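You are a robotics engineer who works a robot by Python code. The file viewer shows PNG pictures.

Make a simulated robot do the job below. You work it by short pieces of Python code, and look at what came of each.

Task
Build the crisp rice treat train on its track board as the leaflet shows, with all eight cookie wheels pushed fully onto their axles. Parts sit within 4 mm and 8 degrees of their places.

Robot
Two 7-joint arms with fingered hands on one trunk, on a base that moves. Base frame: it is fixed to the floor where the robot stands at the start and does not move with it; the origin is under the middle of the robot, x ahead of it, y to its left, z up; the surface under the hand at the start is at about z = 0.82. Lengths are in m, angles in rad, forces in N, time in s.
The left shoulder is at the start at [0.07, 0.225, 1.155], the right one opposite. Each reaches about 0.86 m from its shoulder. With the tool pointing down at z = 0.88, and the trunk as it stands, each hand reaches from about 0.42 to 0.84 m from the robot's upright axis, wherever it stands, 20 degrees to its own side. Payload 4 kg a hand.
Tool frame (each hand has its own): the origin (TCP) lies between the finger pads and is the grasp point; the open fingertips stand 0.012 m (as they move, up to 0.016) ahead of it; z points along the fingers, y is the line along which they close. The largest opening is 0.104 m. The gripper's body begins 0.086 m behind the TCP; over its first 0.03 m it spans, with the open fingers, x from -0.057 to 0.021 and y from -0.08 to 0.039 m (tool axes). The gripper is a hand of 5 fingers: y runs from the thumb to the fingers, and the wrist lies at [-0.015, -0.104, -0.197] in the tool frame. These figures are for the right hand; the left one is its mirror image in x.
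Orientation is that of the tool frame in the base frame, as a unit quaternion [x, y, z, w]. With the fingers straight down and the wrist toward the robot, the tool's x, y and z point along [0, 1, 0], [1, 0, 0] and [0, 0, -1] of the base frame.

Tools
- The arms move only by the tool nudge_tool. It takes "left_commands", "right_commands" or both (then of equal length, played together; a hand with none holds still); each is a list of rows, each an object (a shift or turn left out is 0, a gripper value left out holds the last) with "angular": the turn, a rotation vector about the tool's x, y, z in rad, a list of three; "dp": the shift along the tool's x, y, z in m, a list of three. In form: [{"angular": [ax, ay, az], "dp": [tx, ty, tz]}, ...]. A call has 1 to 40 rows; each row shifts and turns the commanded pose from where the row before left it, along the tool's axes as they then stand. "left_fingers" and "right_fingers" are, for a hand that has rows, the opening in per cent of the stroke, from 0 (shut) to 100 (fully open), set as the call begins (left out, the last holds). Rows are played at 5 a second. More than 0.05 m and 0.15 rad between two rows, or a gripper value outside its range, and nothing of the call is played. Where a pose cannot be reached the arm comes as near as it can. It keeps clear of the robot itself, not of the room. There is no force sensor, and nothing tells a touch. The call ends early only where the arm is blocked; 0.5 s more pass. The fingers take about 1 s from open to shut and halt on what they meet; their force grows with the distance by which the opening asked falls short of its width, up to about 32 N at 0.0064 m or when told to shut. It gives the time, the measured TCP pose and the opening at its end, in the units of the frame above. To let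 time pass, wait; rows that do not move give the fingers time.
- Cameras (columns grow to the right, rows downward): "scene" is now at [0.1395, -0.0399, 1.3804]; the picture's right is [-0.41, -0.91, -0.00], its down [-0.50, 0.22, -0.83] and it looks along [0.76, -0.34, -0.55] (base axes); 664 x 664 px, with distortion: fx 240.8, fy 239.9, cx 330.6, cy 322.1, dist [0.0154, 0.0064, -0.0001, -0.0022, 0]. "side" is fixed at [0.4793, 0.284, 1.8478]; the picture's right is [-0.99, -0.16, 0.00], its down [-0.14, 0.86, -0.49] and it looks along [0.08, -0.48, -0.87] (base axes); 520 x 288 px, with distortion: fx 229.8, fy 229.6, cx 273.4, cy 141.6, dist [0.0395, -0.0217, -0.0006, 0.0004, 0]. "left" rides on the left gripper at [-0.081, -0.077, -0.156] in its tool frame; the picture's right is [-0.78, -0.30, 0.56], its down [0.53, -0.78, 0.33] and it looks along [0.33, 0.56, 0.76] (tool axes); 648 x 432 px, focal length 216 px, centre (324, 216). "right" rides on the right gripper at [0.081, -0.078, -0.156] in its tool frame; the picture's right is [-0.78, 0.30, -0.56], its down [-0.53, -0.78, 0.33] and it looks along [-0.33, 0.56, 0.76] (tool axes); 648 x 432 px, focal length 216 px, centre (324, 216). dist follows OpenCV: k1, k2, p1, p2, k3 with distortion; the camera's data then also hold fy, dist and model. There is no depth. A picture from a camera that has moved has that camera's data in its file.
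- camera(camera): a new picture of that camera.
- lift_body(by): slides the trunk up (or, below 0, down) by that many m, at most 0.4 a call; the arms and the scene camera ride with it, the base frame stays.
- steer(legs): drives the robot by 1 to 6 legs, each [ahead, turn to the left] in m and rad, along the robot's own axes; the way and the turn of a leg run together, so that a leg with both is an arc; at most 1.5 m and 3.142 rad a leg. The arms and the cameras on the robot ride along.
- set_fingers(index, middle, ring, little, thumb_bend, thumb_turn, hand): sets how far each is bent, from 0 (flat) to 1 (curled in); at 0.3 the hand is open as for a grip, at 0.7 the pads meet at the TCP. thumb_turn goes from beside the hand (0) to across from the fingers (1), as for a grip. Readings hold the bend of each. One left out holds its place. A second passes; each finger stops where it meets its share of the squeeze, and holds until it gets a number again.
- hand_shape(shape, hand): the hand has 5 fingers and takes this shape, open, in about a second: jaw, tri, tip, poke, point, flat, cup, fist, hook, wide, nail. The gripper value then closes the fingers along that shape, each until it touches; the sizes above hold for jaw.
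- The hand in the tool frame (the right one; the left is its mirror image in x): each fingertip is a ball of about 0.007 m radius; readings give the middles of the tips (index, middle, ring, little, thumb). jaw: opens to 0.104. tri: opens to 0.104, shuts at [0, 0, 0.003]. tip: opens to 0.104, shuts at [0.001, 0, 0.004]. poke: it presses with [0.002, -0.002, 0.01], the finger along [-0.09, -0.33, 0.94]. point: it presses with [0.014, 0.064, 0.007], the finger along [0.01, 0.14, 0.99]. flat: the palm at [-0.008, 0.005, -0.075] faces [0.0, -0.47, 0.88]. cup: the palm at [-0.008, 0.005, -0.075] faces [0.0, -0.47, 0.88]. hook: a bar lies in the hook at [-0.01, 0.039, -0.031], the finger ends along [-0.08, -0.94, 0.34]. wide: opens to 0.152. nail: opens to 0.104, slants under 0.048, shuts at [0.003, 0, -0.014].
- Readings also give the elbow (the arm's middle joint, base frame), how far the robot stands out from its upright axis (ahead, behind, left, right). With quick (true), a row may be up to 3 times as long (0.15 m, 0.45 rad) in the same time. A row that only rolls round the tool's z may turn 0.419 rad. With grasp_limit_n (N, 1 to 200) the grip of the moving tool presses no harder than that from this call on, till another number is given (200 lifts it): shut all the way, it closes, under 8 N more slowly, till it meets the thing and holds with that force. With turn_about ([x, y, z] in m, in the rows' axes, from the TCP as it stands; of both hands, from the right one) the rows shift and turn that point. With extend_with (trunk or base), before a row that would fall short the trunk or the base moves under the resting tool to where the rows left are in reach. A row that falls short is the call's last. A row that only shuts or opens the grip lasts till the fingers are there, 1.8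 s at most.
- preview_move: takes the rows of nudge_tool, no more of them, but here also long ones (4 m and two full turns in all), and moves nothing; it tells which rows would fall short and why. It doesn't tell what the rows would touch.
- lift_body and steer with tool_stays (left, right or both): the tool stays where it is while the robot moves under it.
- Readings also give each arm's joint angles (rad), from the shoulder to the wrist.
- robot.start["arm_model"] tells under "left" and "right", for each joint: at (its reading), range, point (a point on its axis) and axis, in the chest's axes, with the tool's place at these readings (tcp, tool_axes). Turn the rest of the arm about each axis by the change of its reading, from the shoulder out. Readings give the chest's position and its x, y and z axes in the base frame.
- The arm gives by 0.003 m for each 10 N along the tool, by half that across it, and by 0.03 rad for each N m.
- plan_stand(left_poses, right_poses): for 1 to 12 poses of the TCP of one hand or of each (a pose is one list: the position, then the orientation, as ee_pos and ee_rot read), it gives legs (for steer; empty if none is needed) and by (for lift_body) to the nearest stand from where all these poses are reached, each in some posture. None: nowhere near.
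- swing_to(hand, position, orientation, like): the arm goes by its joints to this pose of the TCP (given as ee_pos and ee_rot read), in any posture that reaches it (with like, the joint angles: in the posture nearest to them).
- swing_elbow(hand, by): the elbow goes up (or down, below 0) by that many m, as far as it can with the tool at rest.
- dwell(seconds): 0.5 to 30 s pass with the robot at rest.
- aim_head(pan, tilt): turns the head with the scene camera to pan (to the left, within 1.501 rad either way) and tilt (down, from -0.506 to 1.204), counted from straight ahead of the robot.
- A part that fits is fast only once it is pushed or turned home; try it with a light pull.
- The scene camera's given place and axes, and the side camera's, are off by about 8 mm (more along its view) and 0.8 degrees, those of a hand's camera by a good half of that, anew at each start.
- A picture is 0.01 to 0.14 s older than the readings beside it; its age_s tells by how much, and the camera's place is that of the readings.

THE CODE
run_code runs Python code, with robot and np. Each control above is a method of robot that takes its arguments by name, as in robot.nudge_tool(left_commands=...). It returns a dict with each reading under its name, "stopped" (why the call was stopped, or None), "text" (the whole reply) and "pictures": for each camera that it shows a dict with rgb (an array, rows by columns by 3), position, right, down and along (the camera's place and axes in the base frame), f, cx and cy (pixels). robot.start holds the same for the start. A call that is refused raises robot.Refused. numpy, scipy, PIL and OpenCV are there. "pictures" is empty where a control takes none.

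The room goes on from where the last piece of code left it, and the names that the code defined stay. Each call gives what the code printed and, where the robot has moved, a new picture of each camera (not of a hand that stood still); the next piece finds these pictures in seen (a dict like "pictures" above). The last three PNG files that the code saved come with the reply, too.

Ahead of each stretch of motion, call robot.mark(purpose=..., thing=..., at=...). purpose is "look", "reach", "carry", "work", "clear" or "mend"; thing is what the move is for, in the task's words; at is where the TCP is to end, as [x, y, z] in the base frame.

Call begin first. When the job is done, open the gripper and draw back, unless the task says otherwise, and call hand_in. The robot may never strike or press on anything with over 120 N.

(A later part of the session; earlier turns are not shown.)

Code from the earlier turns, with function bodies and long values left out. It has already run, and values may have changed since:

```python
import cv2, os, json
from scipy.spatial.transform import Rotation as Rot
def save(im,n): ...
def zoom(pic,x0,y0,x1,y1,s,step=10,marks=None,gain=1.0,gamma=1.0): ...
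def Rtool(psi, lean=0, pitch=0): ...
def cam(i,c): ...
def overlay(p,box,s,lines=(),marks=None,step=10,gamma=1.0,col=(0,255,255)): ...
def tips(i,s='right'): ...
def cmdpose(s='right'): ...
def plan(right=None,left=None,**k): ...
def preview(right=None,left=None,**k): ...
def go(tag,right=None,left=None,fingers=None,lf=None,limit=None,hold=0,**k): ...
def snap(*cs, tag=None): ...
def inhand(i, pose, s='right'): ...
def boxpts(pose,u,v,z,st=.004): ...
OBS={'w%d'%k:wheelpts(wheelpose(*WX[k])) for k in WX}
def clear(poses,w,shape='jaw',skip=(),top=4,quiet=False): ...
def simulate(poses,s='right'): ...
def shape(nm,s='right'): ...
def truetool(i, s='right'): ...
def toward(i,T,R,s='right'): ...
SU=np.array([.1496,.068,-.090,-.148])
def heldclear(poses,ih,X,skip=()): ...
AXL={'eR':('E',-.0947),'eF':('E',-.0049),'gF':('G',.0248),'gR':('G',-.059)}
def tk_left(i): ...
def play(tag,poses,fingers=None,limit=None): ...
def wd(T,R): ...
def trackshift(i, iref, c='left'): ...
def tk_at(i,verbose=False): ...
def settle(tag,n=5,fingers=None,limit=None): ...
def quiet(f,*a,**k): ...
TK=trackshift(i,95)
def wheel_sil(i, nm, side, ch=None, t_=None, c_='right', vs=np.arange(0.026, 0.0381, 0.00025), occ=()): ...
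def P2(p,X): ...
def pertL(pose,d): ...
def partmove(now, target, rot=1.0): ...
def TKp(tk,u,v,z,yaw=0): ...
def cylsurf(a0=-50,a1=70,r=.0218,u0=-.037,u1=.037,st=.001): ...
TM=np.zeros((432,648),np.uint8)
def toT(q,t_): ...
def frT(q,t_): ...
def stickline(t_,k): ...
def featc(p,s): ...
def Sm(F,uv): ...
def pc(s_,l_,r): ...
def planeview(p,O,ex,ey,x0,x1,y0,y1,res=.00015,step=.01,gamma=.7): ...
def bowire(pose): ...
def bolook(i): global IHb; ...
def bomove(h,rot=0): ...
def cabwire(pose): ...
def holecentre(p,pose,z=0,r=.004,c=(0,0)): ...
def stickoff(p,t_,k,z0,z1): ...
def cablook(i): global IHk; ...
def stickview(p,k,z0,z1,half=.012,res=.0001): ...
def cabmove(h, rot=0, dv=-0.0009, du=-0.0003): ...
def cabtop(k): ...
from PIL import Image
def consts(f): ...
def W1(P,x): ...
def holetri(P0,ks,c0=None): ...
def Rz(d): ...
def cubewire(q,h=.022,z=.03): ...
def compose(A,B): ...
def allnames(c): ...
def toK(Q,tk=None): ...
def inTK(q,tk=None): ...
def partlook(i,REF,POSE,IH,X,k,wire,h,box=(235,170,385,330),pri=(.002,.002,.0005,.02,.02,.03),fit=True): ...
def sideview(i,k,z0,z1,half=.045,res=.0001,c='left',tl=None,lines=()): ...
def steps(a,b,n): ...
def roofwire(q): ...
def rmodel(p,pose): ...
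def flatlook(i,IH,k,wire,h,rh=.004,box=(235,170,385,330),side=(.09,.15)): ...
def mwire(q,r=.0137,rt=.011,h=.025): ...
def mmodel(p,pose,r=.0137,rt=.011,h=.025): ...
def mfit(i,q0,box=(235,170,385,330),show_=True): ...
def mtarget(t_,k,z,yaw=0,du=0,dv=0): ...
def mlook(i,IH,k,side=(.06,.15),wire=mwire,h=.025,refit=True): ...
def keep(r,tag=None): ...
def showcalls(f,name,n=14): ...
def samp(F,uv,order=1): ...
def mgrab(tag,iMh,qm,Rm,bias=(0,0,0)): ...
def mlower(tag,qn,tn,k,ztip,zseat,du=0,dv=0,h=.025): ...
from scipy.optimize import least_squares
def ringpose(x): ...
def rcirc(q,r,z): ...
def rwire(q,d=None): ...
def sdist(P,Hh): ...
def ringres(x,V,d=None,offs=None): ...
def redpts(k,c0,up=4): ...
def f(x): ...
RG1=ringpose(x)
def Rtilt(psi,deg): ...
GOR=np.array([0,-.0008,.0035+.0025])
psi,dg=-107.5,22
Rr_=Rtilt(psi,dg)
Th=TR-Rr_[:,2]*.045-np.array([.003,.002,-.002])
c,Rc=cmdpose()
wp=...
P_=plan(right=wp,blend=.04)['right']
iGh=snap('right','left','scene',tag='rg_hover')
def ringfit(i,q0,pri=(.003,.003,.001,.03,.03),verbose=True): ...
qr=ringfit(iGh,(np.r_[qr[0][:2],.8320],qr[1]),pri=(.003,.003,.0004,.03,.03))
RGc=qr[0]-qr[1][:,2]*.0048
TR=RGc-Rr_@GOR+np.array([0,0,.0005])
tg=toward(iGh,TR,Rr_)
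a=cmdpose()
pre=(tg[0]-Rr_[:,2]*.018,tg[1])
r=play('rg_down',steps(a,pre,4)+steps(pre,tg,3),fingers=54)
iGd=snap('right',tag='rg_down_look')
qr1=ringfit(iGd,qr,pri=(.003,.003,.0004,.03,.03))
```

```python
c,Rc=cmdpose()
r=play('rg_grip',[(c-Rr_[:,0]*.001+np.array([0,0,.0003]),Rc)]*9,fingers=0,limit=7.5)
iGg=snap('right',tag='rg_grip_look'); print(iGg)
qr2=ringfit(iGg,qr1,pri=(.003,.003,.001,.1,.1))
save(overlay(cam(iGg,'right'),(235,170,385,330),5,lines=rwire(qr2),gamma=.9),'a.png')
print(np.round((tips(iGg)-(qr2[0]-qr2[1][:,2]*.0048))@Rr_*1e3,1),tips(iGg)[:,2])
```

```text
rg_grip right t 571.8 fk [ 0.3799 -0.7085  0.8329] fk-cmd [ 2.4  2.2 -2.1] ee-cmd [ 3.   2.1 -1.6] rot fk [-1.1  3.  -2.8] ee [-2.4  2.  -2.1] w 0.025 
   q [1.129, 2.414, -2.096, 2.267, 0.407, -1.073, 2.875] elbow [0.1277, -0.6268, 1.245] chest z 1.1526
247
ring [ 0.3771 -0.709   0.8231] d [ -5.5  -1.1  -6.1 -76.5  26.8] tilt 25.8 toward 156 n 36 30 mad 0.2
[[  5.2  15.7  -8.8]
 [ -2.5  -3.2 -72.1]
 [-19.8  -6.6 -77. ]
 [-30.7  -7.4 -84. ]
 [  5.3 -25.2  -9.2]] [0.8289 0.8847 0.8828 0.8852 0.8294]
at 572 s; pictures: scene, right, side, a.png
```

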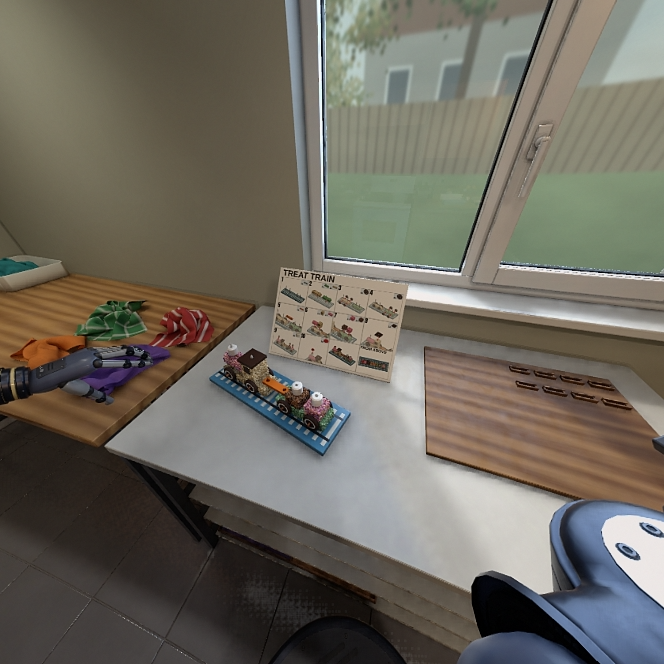

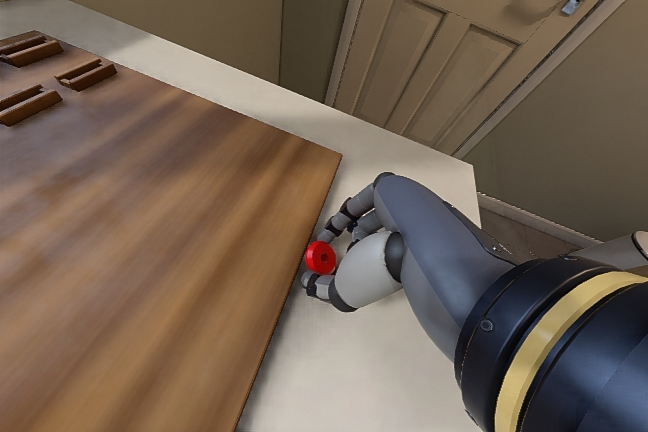

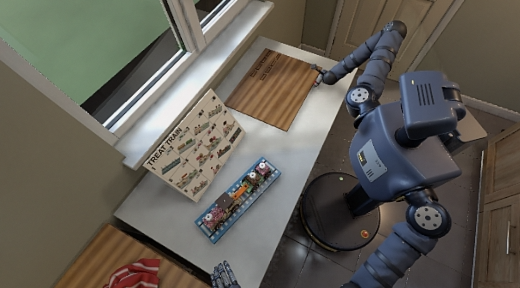

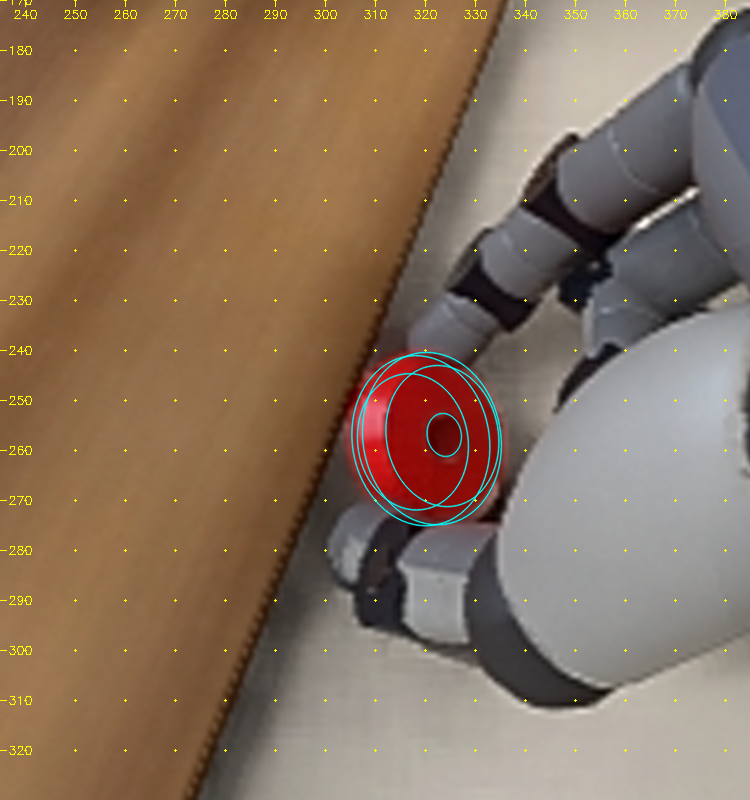

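```python
qr2=ringfit(iGg,qr1,pri=(.003,.003,.0001,.03,.03))
IHg=inhand(iGg,qr2); print(np.round(IHg[0]*1e3,1),np.round(IHg[1][:,2],3))
c,Rc=cmdpose()
robot.mark(purpose='carry',thing='red ring',at=[float(x) for x in W1(TK,[SU[0],0,.113])])
up=np.array([-.002,-.001,.01])
wp=[(c+up*s+np.array([0,-.002,0])*s*s*.2,Rc) for s in (.6,1.5,2.6)]
o=preview(right=wp)
r=play('rg_lift',wp,limit=10)
i=snap('right',tag='rg_lift_look'); print(i)
q0=compose(truetool(i),IHg); q=ringfit(i,q0,pri=(.002,.002,.0002,.1,.1)); IHg=inhand(i,q); print(np.round(IHg[0]*1e3,1),np.round(IHg[1][:,2],3))
a=overlay(cam(i,'right'),(275,215,365,305),8,lines=rwire(q),gamma=.9); b=zoom(cam(i,'right'),275,215,365,305,8,gamma=.8)
save(np.hstack([a,b]),'a.png')
print(np.round((tips(i)-(q[0]-q[1][:,2]*.0048))@Rr_*1e3,1))
```

```text
ring [ 0.3787 -0.7064  0.8303] d [ -1.    0.9  -0.  -13.2  12. ] tilt 25.4 toward 164 n 36 30 mad 0.28
[-2.6 -1.7  1.7] [-0.062  0.015 -0.998]
1 rows: every row is in reach
right fingertips at the last pose, as now bent (base frame): [[0.371, -0.73, 0.856], [0.347, -0.702, 0.911], [0.331, -0.694, 0.91], [0.318, -0.689, 0.911], [0.383, -0.691, 0.857]]
rg_lift right t 572.9 fk [ 0.3749 -0.7125  0.8592] fk-cmd [ 2.6  3.4 -1.8] ee-cmd [ 1.4  1.8 -0.7] rot fk [-1.4  2.1 -0.8] ee [-2.4  2.  -2.1] w 0.0231 
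   q [1.07, 2.487, -2.012, 2.3, 0.469, -1.037, 2.817] elbow [0.1132, -0.6113, 1.2679] chest z 1.1526
248
ring [ 0.374  -0.7106  0.8564] d [ 0.1 -0.1 -0.4  9.9 -1.1] tilt 25.4 toward 166 n 84 31 mad 0.29
[-2.4 -1.6  2.1] [-0.06   0.025 -0.998]
[[  1.6  18.9  -2.8]
 [ -6.1   0.2 -66. ]
 [-22.2  -2.2 -71.4]
 [-35.4  -3.3 -78.5]
 [  2.8 -21.3  -4.3]]
at 573 s; pictures: scene, right, side, a.png
```

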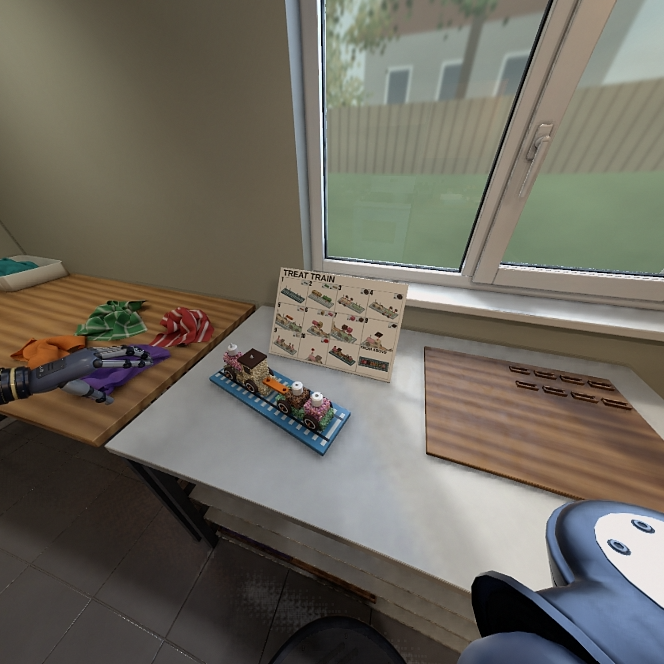

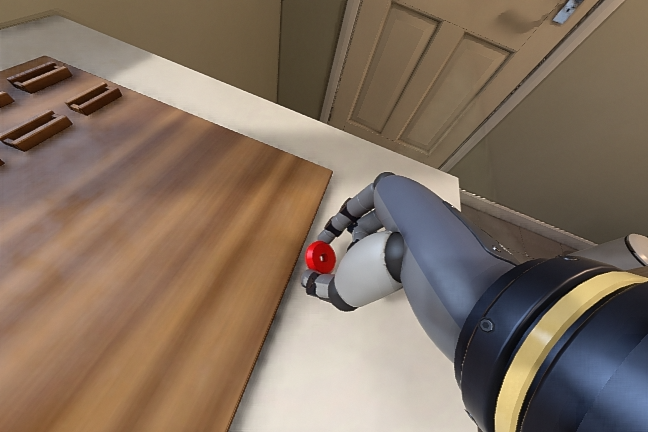

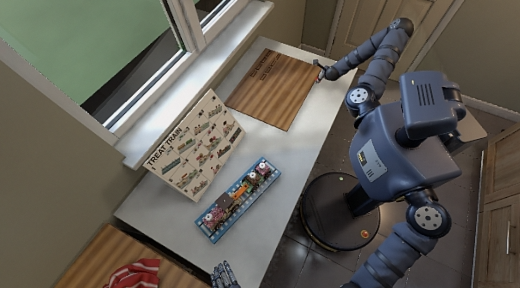

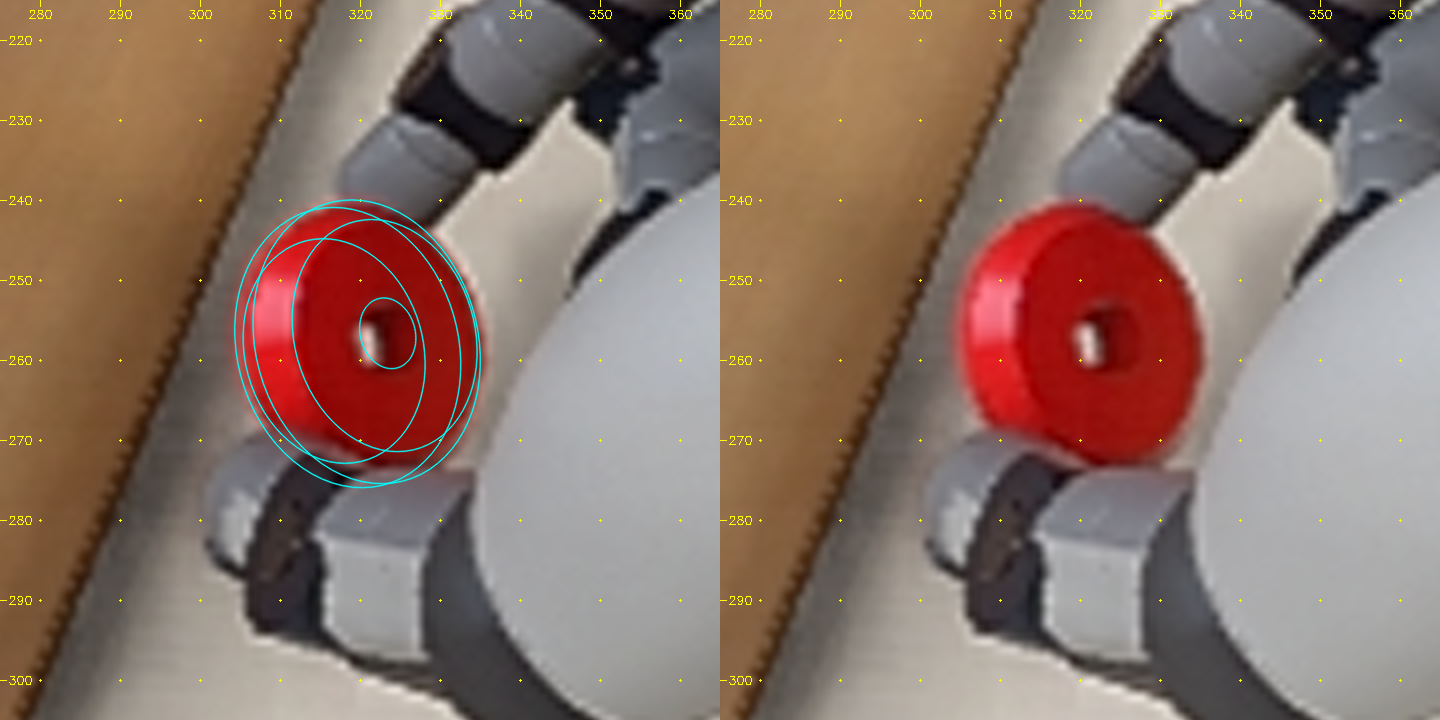

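```python
def level(R,IH):
    n=R@IH[1][:,2]; ax=np.cross(n,[0,0,1.]); return Rot.from_rotvec(ax/max(np.linalg.norm(ax),1e-9)*np.arcsin(np.linalg.norm(ax))).as_matrix()@R
Rt=level(Rtool(18),IHg); Tt=W1(TK,[SU[0]-.0005,0,.1185+.012+.0096])-Rt@IHg[0]
c,Rc=cmdpose(); Th=Tt-np.array([.002,.0015,-.001])
wp=[(np.array([.385,-.725,.885]),Rtilt(-105,18)),(np.array([.46,-.715,.92]),Rtilt(-92,12)),(np.array([.59,-.58,.96]),Rtilt(-60,3)),(np.array([.65,-.30,1.005]),Rtool(-25)),(np.array([.695,0,1.02]),Rtool(8)),(Th+np.array([-.012,-.03,.028]),Rt),(Th,Rt)]
OBS.pop('ring',None)
P_=plan(right=wp,blend=.04)['right']; print(len(P_))
Xg=np.array([[.016*np.cos(a),.016*np.sin(a),z] for a in np.arange(0,6.28,.785) for z in (-.01,0)])
m=clear(P_[1:],.032,'tip',top=6); heldclear(P_[1:],IHg,Xg); simulate(P_)
o=preview(right=wp,blend=.04)
```

```text
27
clear mm [('s0', 19.4, 2), ('m_on0', 26.2, 14), ('roof_on', 42.5, 14), ('cb_edge', 46.3, 14), ('s1', 49.2, 14), ('cab_on', 51.8, 14)]
held clear mm [('s0', 15.9), ('m_on0', 27.1), ('cb_edge', 41.1), ('roof_on', 45.5)]
ik err 0.0000 margin 0.02 [ 1.59 -0.03 -1.52  0.76  0.97 -1.25  0.96] elbow z 1.16
27 rows: every row is in reach
right fingertips at the last pose, as now bent (base frame): [[0.774, 0.16, 0.973], [0.756, 0.15, 1.036], [0.759, 0.133, 1.043], [0.761, 0.122, 1.05], [0.736, 0.149, 0.973]]
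at 573 s; pictures: scene, side
```

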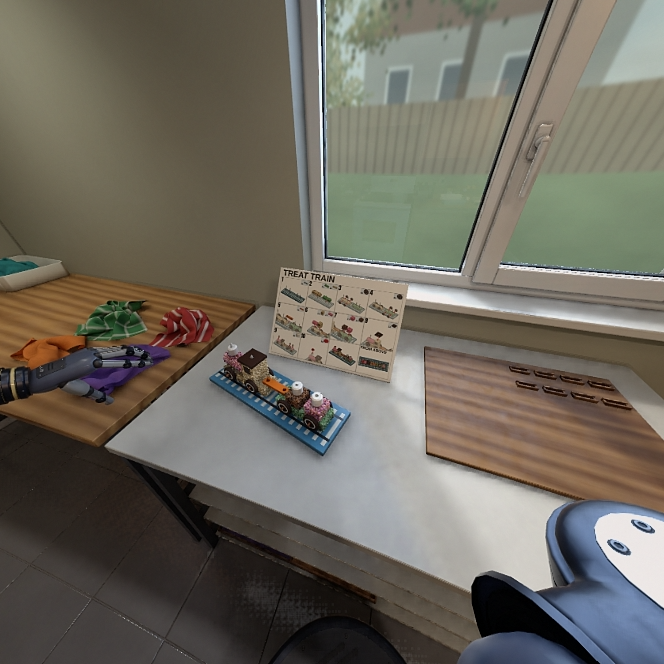

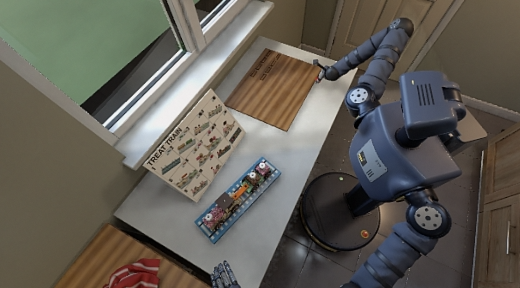

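```python
r=go('rg_carry',right=wp,blend=.04); print(r['stopped'])
iGc=snap('right','left',tag='rg_over'); print(iGc)
qn,tn,tl=mlook(iGc,IHg,0,side=(.085,.165),wire=rwire,h=.0096,refit=False)
print(np.round(tn[1].T@qn[1][:,2],3))
```

```text
rg_carry right t 578.7 fk [0.7583 0.1565 0.9773] fk-cmd [5.3 2.5 0.1] ee-cmd [5.3 2.  0.4] rot fk [ 1.1 -1.5 -2.6] ee [ 2.9  1.7 -4.3] w 0.0231 
   q [1.543, -0.061, -1.391, 0.71, 0.86, -1.274, 0.901] elbow [0.5193, -0.1568, 1.147] chest z 1.151
None
249
hole shift in part [-1.4 -0.1] 3.8 24
hole top [  0.6  -2.6 141.3] bottom [  0.6  -2.6 131.7]
ex in track [-1.    0.09 -0.  ]
[-0.     0.002  1.   ]
at 579 s; pictures: scene, right, side, a.png
```

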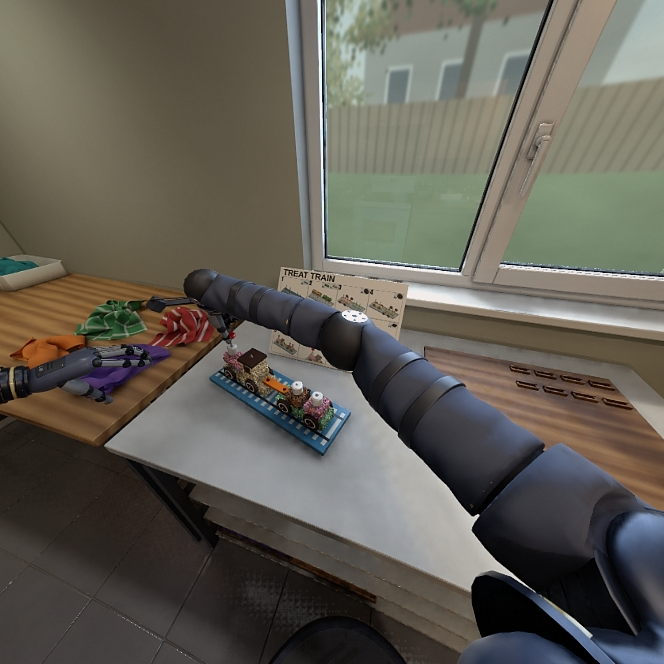

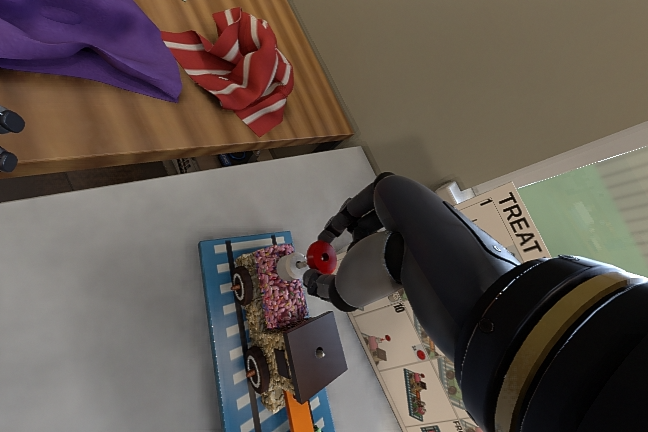

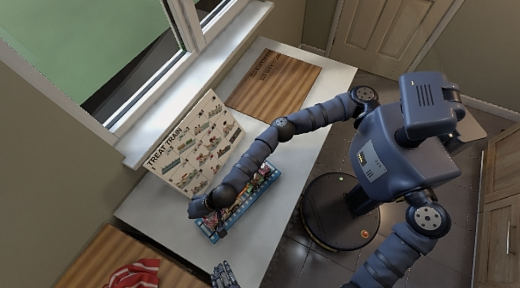

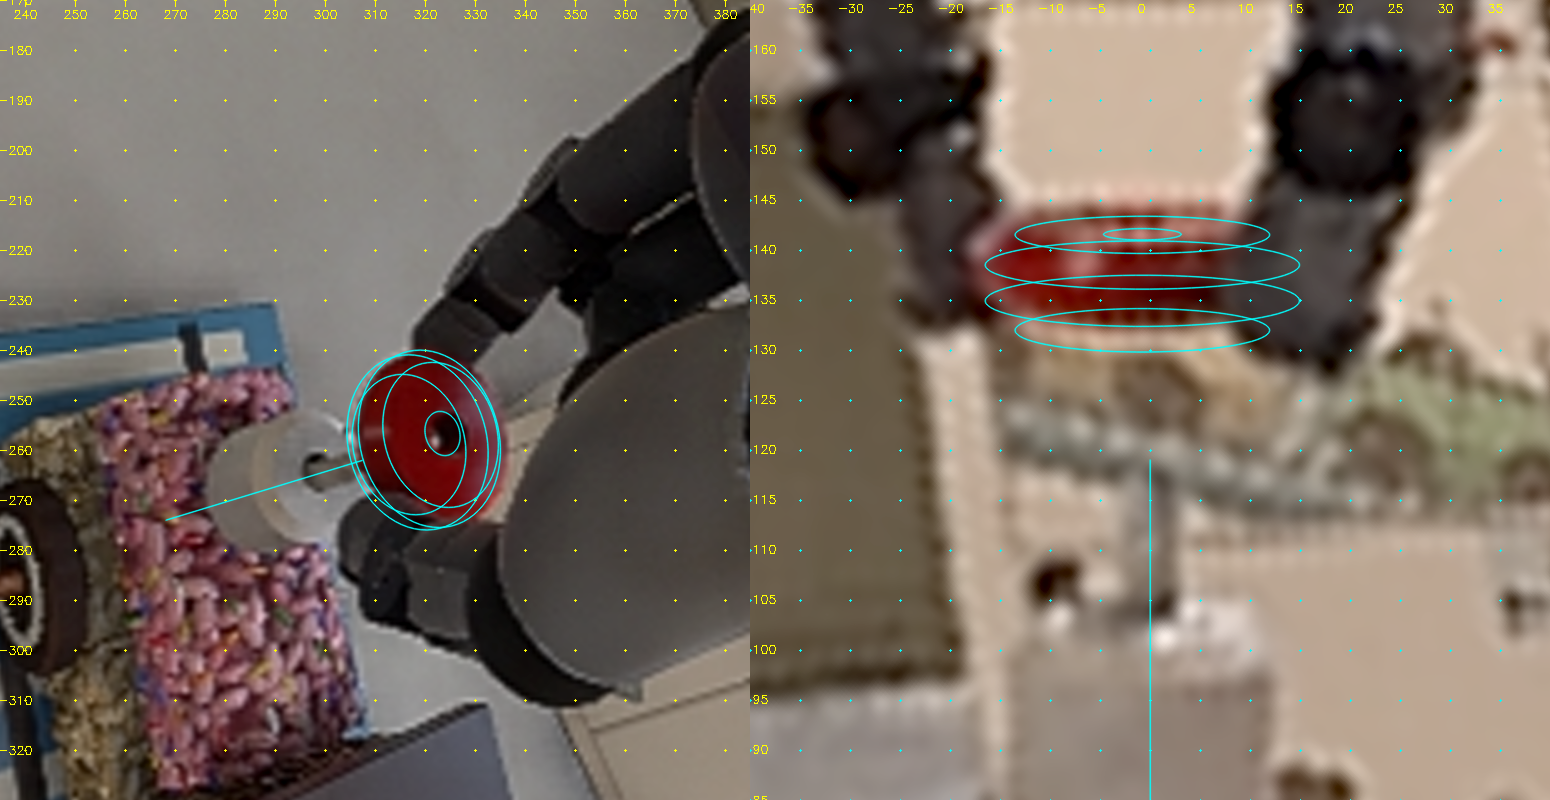

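```python
p=cam(iGc,'right')
q=(qn[0]+np.array([0,0,.0017]),qn[1]); hc=holecentre(p,q); q=(q[0]+q[1]@np.r_[hc[0],0],q[1])
print(hc,np.round((toK(q[0],tn)-[SU[0],0,0])*1e3,1))
q=(q[0]+tn[1]@np.array([.0004,0,0]),q[1])
IHg=inhand(iGc,q)
def ringto(q,t_,z,du=-.0003,dv=-.0003): return partmove(q,(W1(t_,[SU[0]+du,dv,z]),q[1]))
a=ringto(q,tn,.1185+.0096+.004); b=ringto(q,tn,.1135)
r=play('rg_in',[a]+steps(a,b,5))
i=snap('right','left',tag='rg_in_look'); print(i)
qn,tn,tl=mlook(i,IHg,0,side=(.065,.145),wire=rwire,h=.0096,refit=False)
```

```text
(array([-0.0006,  0.0001]), np.float64(0.003534015640234078), 24) [  0.3  -3.1 143. ]
rg_in right t 580.5 fk [0.7554 0.1549 0.947 ] fk-cmd [ 4.9  0.7 -0.7] ee-cmd [ 3.9  0.3 -0.4] rot fk [ 2.9 -1.8 -4.5] ee [ 3.3 -1.1 -4.4] w 0.0231 
   q [1.492, -0.045, -1.428, 0.745, 0.838, -1.237, 0.953] elbow [0.519, -0.1635, 1.1317] chest z 1.1555
250
hole shift in part [0.5 0.3] 3.9 21
hole top [ -1.6  -0.4 112.3] bottom [ -1.5  -0.4 102.7]
ex in track [-1.    0.09 -0.  ]
at 580 s; pictures: scene, right, side, a.png
```

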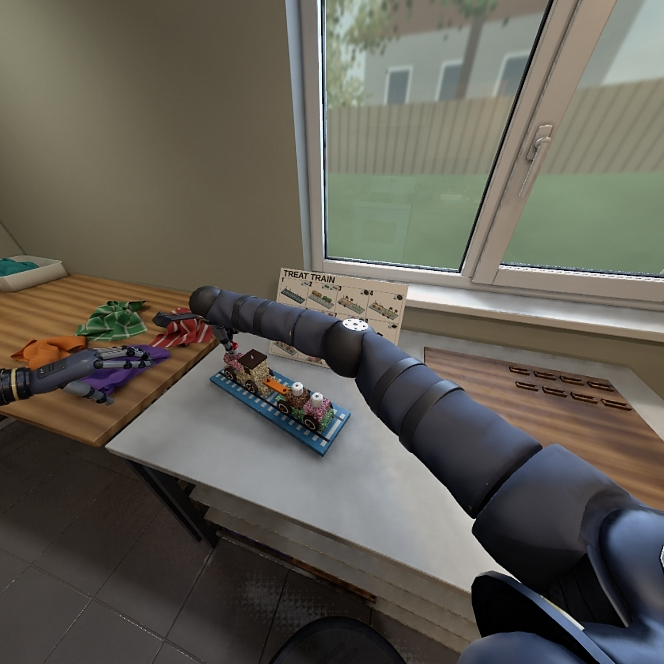

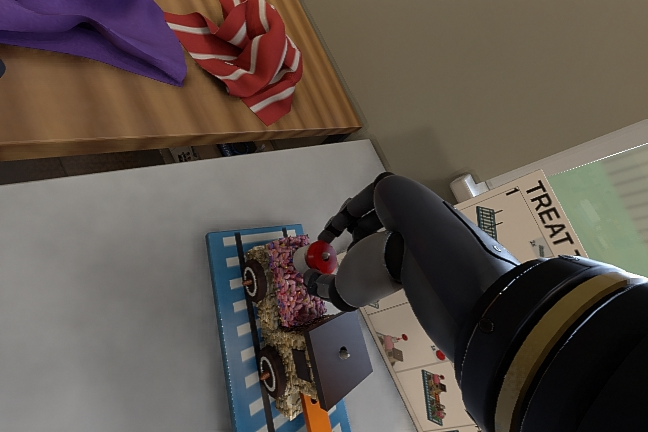

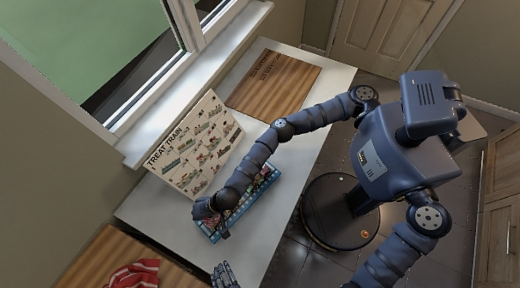

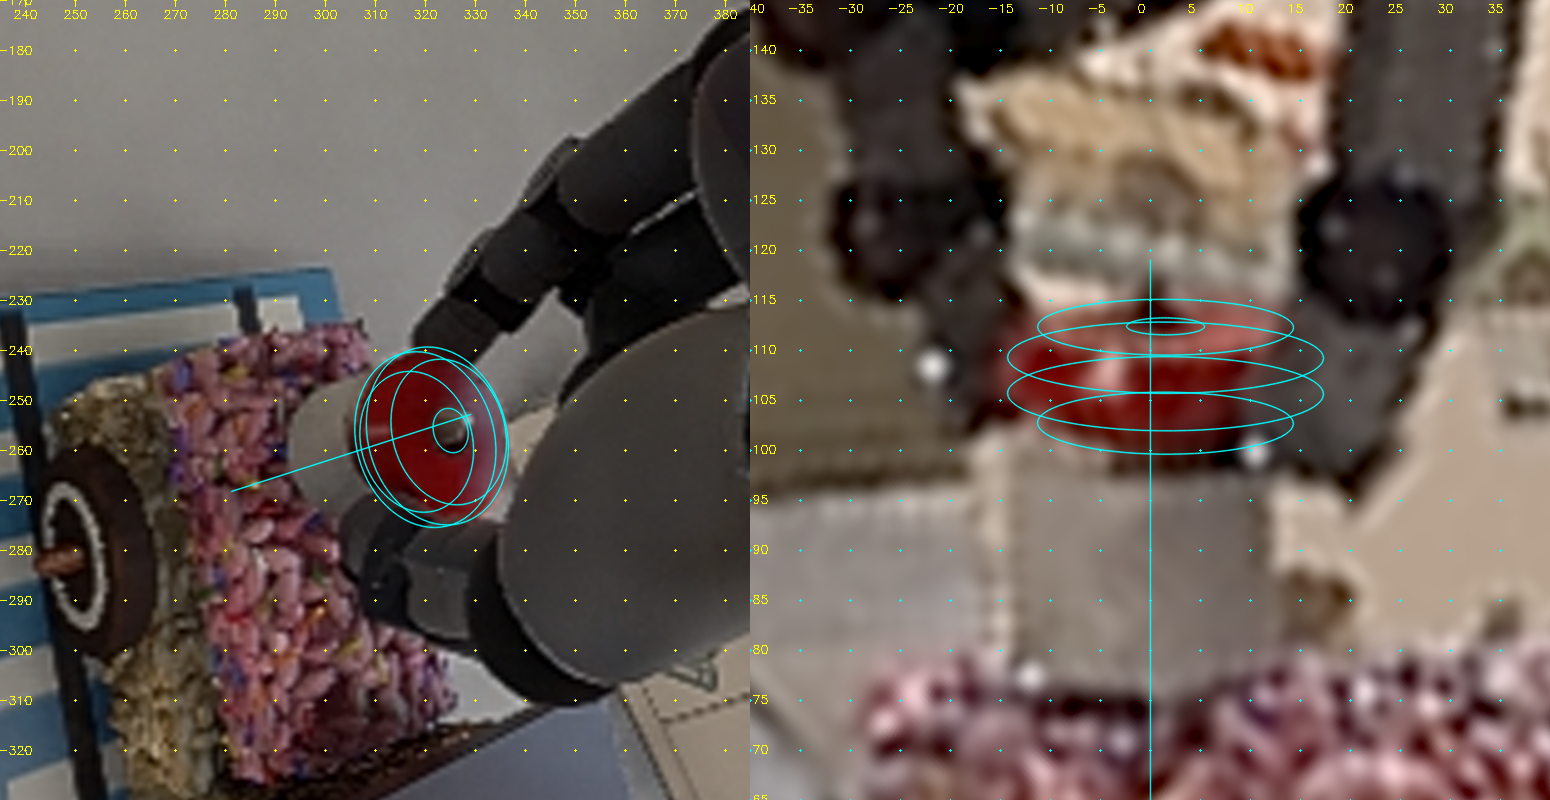

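```python
c,Rc=cmdpose()
robot.mark(purpose='clear',thing='red ring',at=[float(c[0]),float(c[1]),float(c[2]+.05)])
r=settle('rg_open',8,fingers=54)
i=snap('right','left',tag='rg_open_look'); print(i)
t_=tk_at(i); tl=quiet(tk_left,i); trackshift(i,98)
print(np.round(toK(tips(i),t_)*1e3,1))
a=overlay(cam(i,'right'),(235,170,385,330),5,lines=rwire(mtarget(t_,0,.112)),gamma=.9)
b=sideview(i,0,.065,.145,lines=rwire(mtarget(tl,0,.112)),tl=tl,half=.04)
save(np.hstack([a,b]),'a.png')
OBS['ring_on']=boxpts(TKp(TK,SU[0],0,0,0),(-.016,.016),(-.016,.016),(.103,.113))
L=toK(OBS['leaflet']); print('leaflet in track frame',np.round(L.min(0),3),np.round(L.max(0),3))
print(AXL)
```

```text
rg_open t 583.2 w 0.0566 tips [[0.0, 0.0364, 0.0049], [-0.0005, -0.0365, 0.0031]] [0.48, 0.93, 0.95, 0.96, 0.48, 1.0]
251
board du -0.0 dv 0.0 mm yaw 0.02 deg ncc 0.94
[[179.7 -21.7 109.4]
 [144.2   1.  161.4]
 [131.2 -10.3 170.8]
 [123.9 -17.4 177.8]
 [122.6  23.7 109.2]]
ex in track [-1.    0.09 -0.  ]
leaflet in track frame [-0.24  -0.369 -0.001] [ 0.186 -0.13   0.251]
{'eR': ('E', -0.0947), 'eF': ('E', -0.0049), 'gF': ('G', 0.0248), 'gR': ('G', -0.059)}
at 583 s; pictures: scene, right, side, a.png
```

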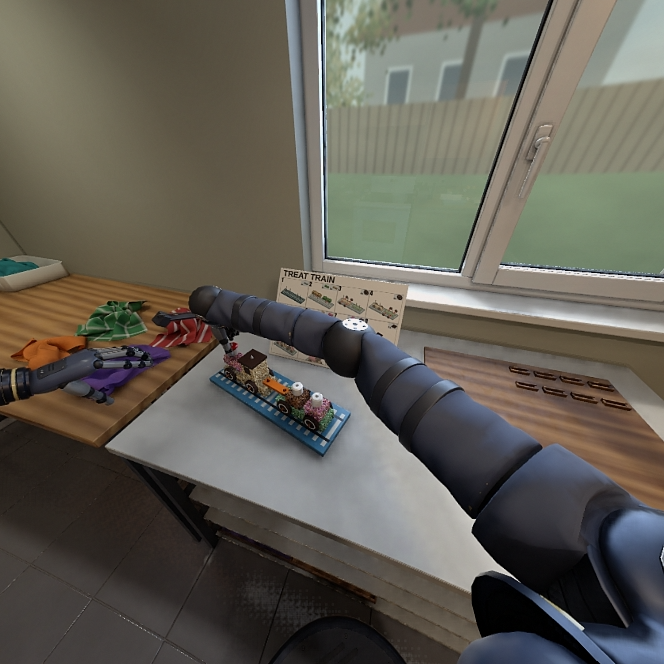

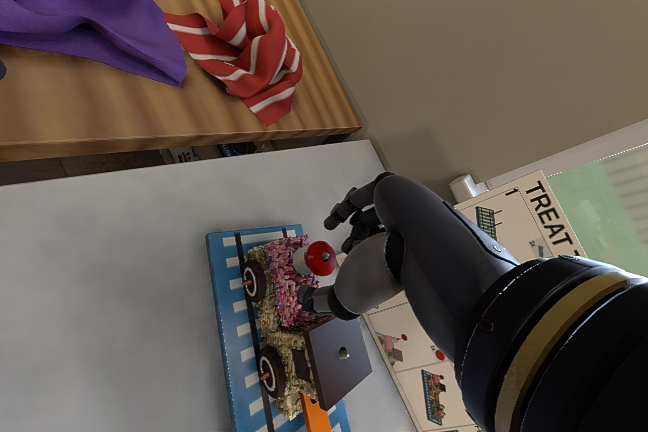

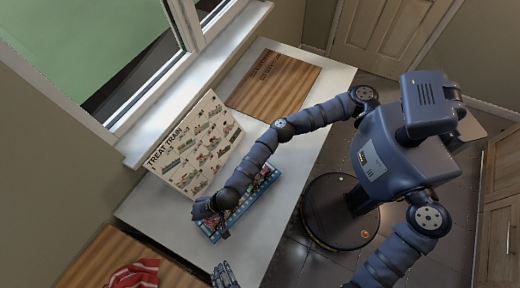

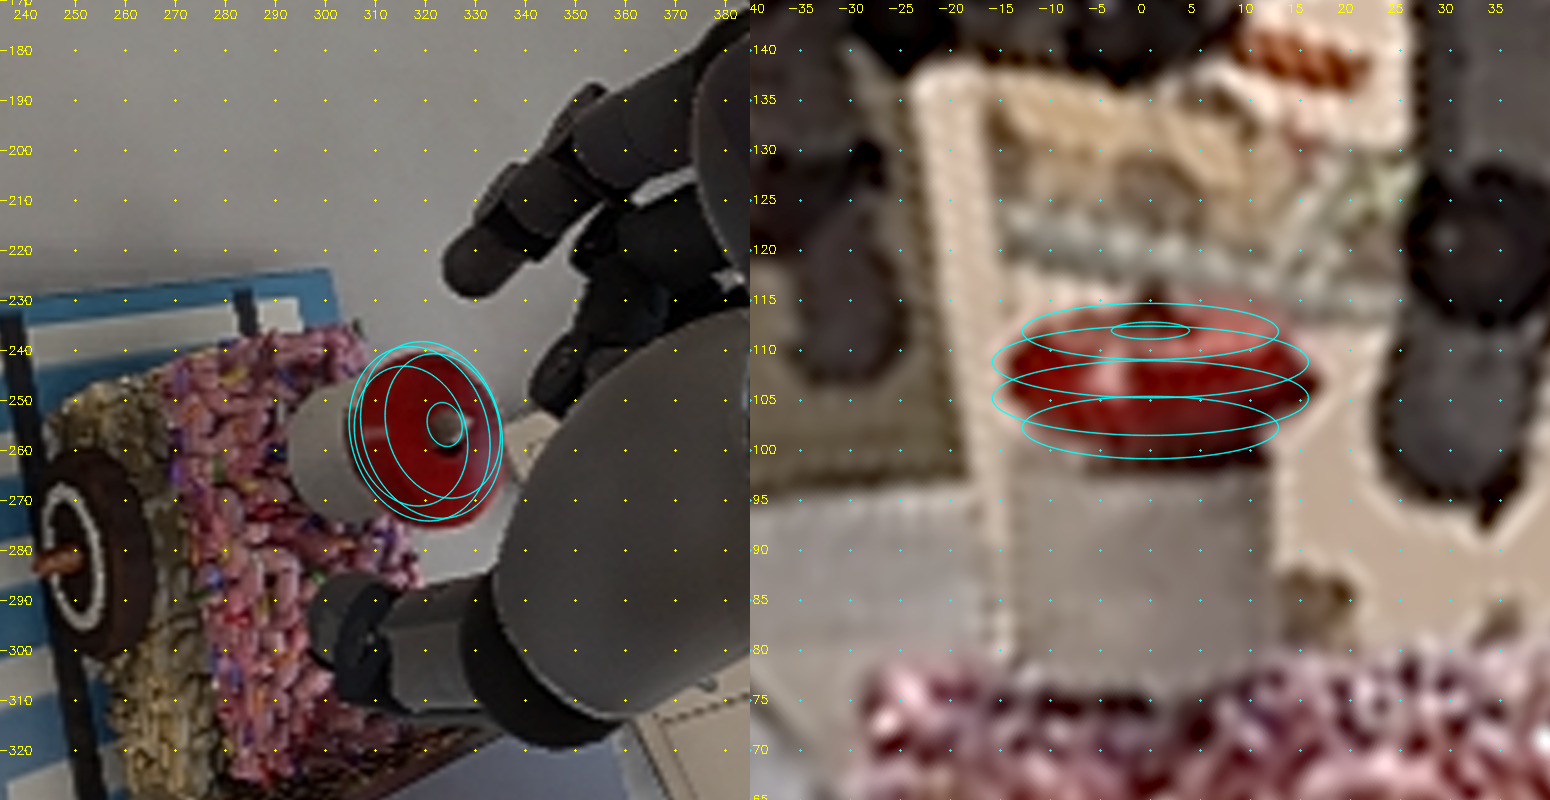

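```python
p0=cam(251,'right'); T0,R0=truetool(251)
cpos=R0.T@(p0['position']-T0); CR=R0.T@np.c_[p0['right'],p0['down'],p0['along']]
TMd=cv2.dilate(TM.astype(np.uint8),np.ones((15,15)))>0
WU={'eF':.1458,'eR':.056,'gF':-.066,'gR':-.150}
def view(T,R):
    C=T+R@cpos; A=R@CR; out=[]
    for nm,u in WU.items():
        X=np.array([W1(TK,[u+du,-.034,z]) for du,z in ((-.022,.025),(0,.046),(.022,.025))]); Y=(X-C)@A
        uv=Y[:,:2]/Y[:,2:]*216+[324,216]
        ok=(Y[:,2]>0).all() and (uv>[8,8]).all() and (uv<[640,424]).all() and not TMd[uv[:,1].astype(int),uv[:,0].astype(int)].any()
        out.append(ok)
    return out,toK(C)
res_=[]
for psi in range(-50,61,10):
  for ln in (-15,0,15):
    R=Rtilt(psi,ln)
    for u in np.arange(-.16,.12,.03):
        for v in np.arange(-.16,-.03,.02):
            for z in (.14,.17,.20):
                T=W1(TK,[u,v,z]); o,C=view(T,R)
                if sum(o)>=3 and o[1] and C[1]<-.028 and .3<wd(T,R)<.62: res_.append((sum(o),psi,ln,u,v,z,C,o))
print(len(res_))
good=[]
import io,contextlib
for r_ in res_:
    T=W1(TK,r_[3:6]); R=Rtilt(r_[1],r_[2])
    m=quiet(clear,[(T,R)],.057,'tip')
    if m>.04: good.append((r_,m))
good.sort(key=lambda g:(-g[0][0],abs(g[0][2]),g[0][6][2]+.3*abs(g[0][6][0]-.03)+.0005*abs(g[0][1]-10)))
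for g_,m in good[:14]: print(g_[:3],np.round(g_[3:6],2),np.round(g_[6],3),g_[7],round(m,3))
```

```text
1680
(4, -10, 0) [-0.07 -0.14  0.14] [-0.029 -0.035  0.296] [True, True, True, True] 0.07
(4, 0, 0) [-0.07 -0.14  0.14] [-0.047 -0.03   0.296] [True, True, True, True] 0.072
(4, -30, 0) [-0.01 -0.14  0.14] [ 0.065 -0.056  0.296] [True, True, True, True] 0.056
(4, -30, 0) [-0.01 -0.12  0.14] [ 0.065 -0.036  0.296] [True, True, True, True] 0.073
(4, 0, 0) [-0.1  -0.16  0.14] [-0.077 -0.05   0.296] [True, True, True, True] 0.062
(4, 0, 0) [-0.1  -0.14  0.14] [-0.077 -0.03   0.296] [True, True, True, True] 0.079
(4, 10, 0) [-0.1  -0.16  0.14] [-0.097 -0.047  0.296] [True, True, True, True] 0.064
(4, -30, 0) [ 0.02 -0.12  0.14] [ 0.095 -0.036  0.296] [True, True, True, True] 0.061
(4, -30, 0) [ 0.02 -0.14  0.14] [ 0.095 -0.056  0.296] [True, True, True, True] 0.049
(4, -40, 0) [-0.01 -0.12  0.14] [ 0.078 -0.05   0.296] [True, True, True, True] 0.072
(4, -40, 0) [-0.01 -0.1   0.14] [ 0.078 -0.03   0.296] [True, True, True, True] 0.06
(4, 20, 0) [-0.07 -0.14  0.14] [-0.086 -0.029  0.296] [True, True, True, True] 0.077
(4, 0, 0) [-0.13 -0.16  0.14] [-0.107 -0.05   0.296] [True, True, True, True] 0.069
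(4, 0, 0) [-0.13 -0.14  0.14] [-0.107 -0.03   0.296] [True, True, True, True] 0.085
at 583 s; pictures: none, as the robot has not moved
```

```python
c,Rc=cmdpose()
Tl=W1(TK,[-.02,-.122,.15]); Rl=Rtool(-25); print(view(Tl,Rl),Tl)
wp=[(c+np.array([0,0,.045]),Rc),(W1(TK,[.08,-.05,.175]),Rtool(2)),(Tl,Rl)]
P_=plan(right=wp,blend=.03)['right']; print(len(P_))
m=clear(P_[1:],.057,'tip',top=6); print('leaflet only:',end=' '); clear(P_,.057,'tip',skip=[k for k in OBS if k!='leaflet']); simulate(P_)
o=preview(right=wp,blend=.03)
if m>.012 and 'every row is in reach' in (o['text'] if isinstance(o,dict) else str(o)):
    robot.mark(purpose='look',thing='cookie wheels',at=[float(x) for x in Tl])
    r=go('final_look',right=wp,blend=.03)
    iL=snap('right','left','scene','side',tag='final_look'); print(iL)
    Image.fromarray(cam(iL,'right')['rgb']).resize((1296,864),Image.LANCZOS).save('a.png')
```

```text
([True, True, True, True], array([ 0.0472, -0.0316,  0.3059])) [ 0.7633 -0.0566  0.9841]
9
clear mm [('ring_on', 26.3, 2), ('s0', 30.9, 2), ('m_on0', 35.7, 2), ('roof_on', 38.9, 14), ('s1', 47.8, 14), ('cab_on', 48.8, 14)]
leaflet only: clear mm [('leaflet', 78.2, 2)]
ik err 0.0000 margin 0.35 [ 1.68  0.45 -1.67  1.35  1.04 -1.65  1.72] elbow z 1.19
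9 rows: every row is in reach
right fingertips at the last pose, as now bent (base frame): [[0.8, -0.07, 0.979], [0.76, -0.06, 1.031], [0.75, -0.074, 1.039], [0.745, -0.084, 1.045], [0.734, -0.039, 0.98]]
final_look right t 585.5 fk [ 0.7675 -0.0548  0.9824] fk-cmd [ 4.1  1.6 -1.8] ee-cmd [ 2.8  2.3 -3.6] rot fk [ 1.1  2.7 -2.3] ee [0.6 2.8 1.5] w 0.0566 
   q [1.506, 0.435, -1.382, 1.326, 0.824, -1.78, 1.613] elbow [0.561, -0.3149, 1.1374] chest z 1.1541
252
at 585 s; pictures: scene, right, side, a.png
```

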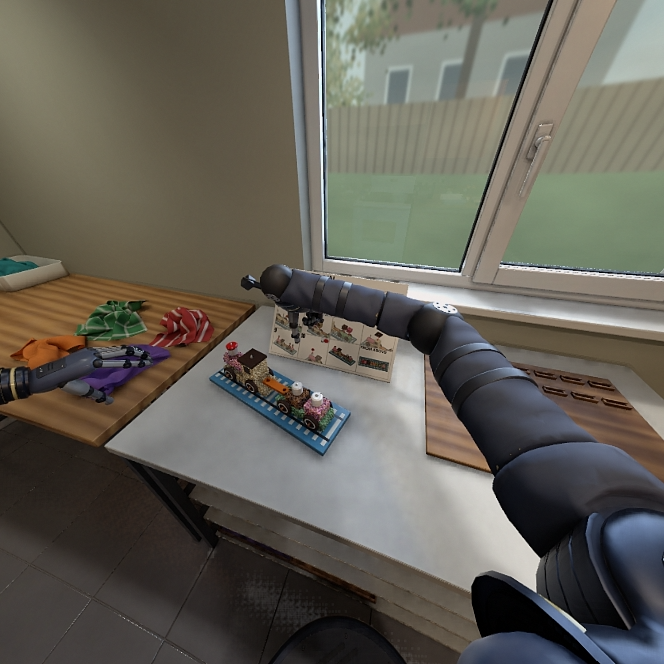

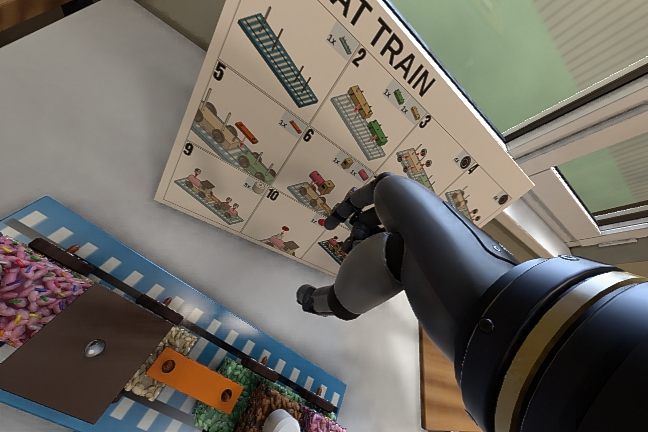

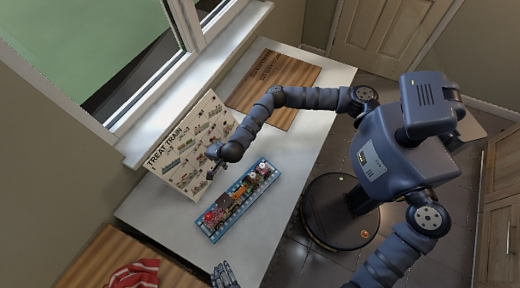

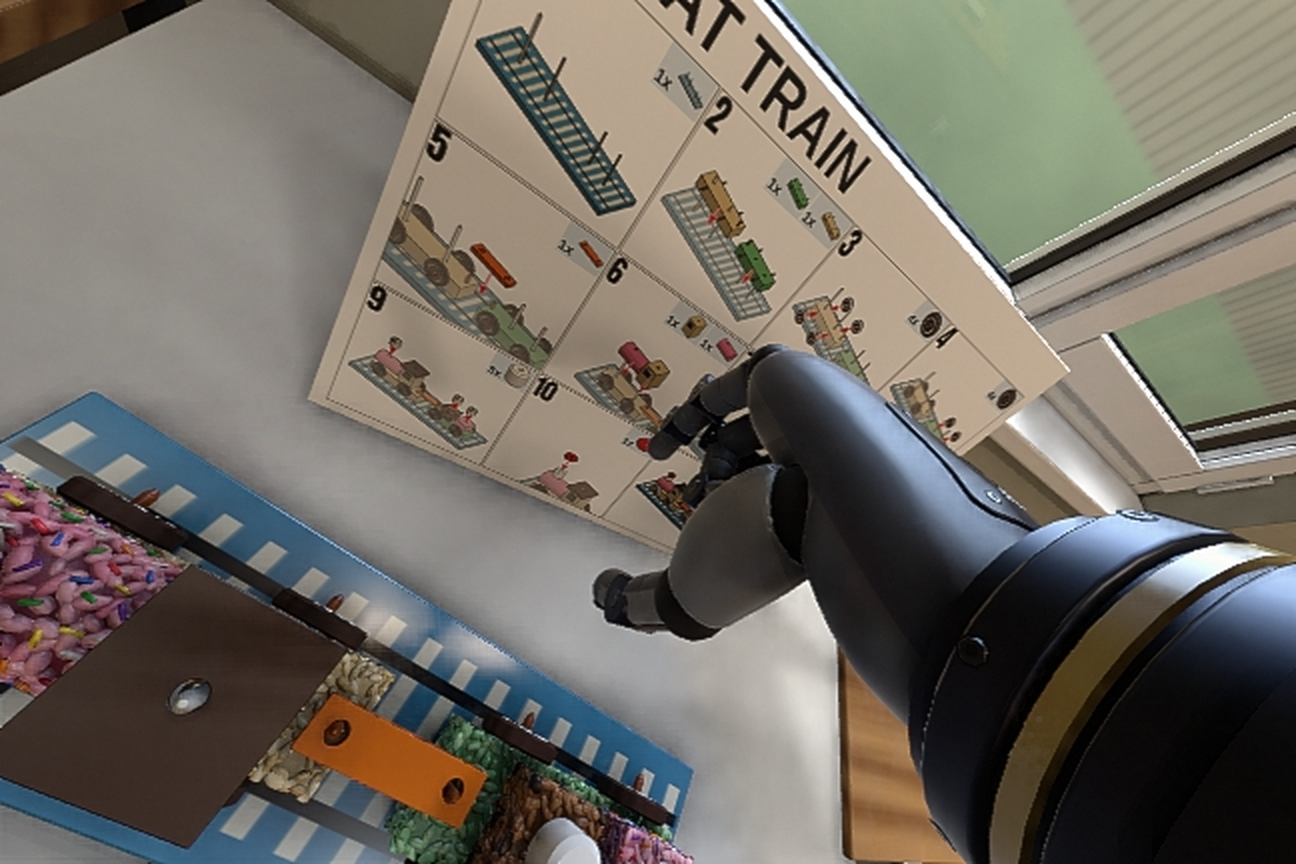

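```python
t_=tk_at(iL); p=cam(iL,'right'); print(np.round(toK(p['position'],t_)*1e3))
ims=[]
for nm,u in WU.items():
    ims.append(planeview(p,W1(t_,[u,0,.0246]),-t_[1][:,0],-t_[1][:,1],-.033,.033,.015,.055,res=.0001,step=.005,gamma=.55))
save(np.vstack([np.hstack(ims[:2]),np.hstack(ims[2:])]),'a.png')
for nm in WU: 
    v,im=quiet(wheel_sil,iL,nm,-1); print(nm,round(v*1e3,1))
```

```text
[ 51. -34. 304.]
eF 29.8
eR 30.0
gF 29.2
gR 29.0
at 585 s; pictures: a.png
```

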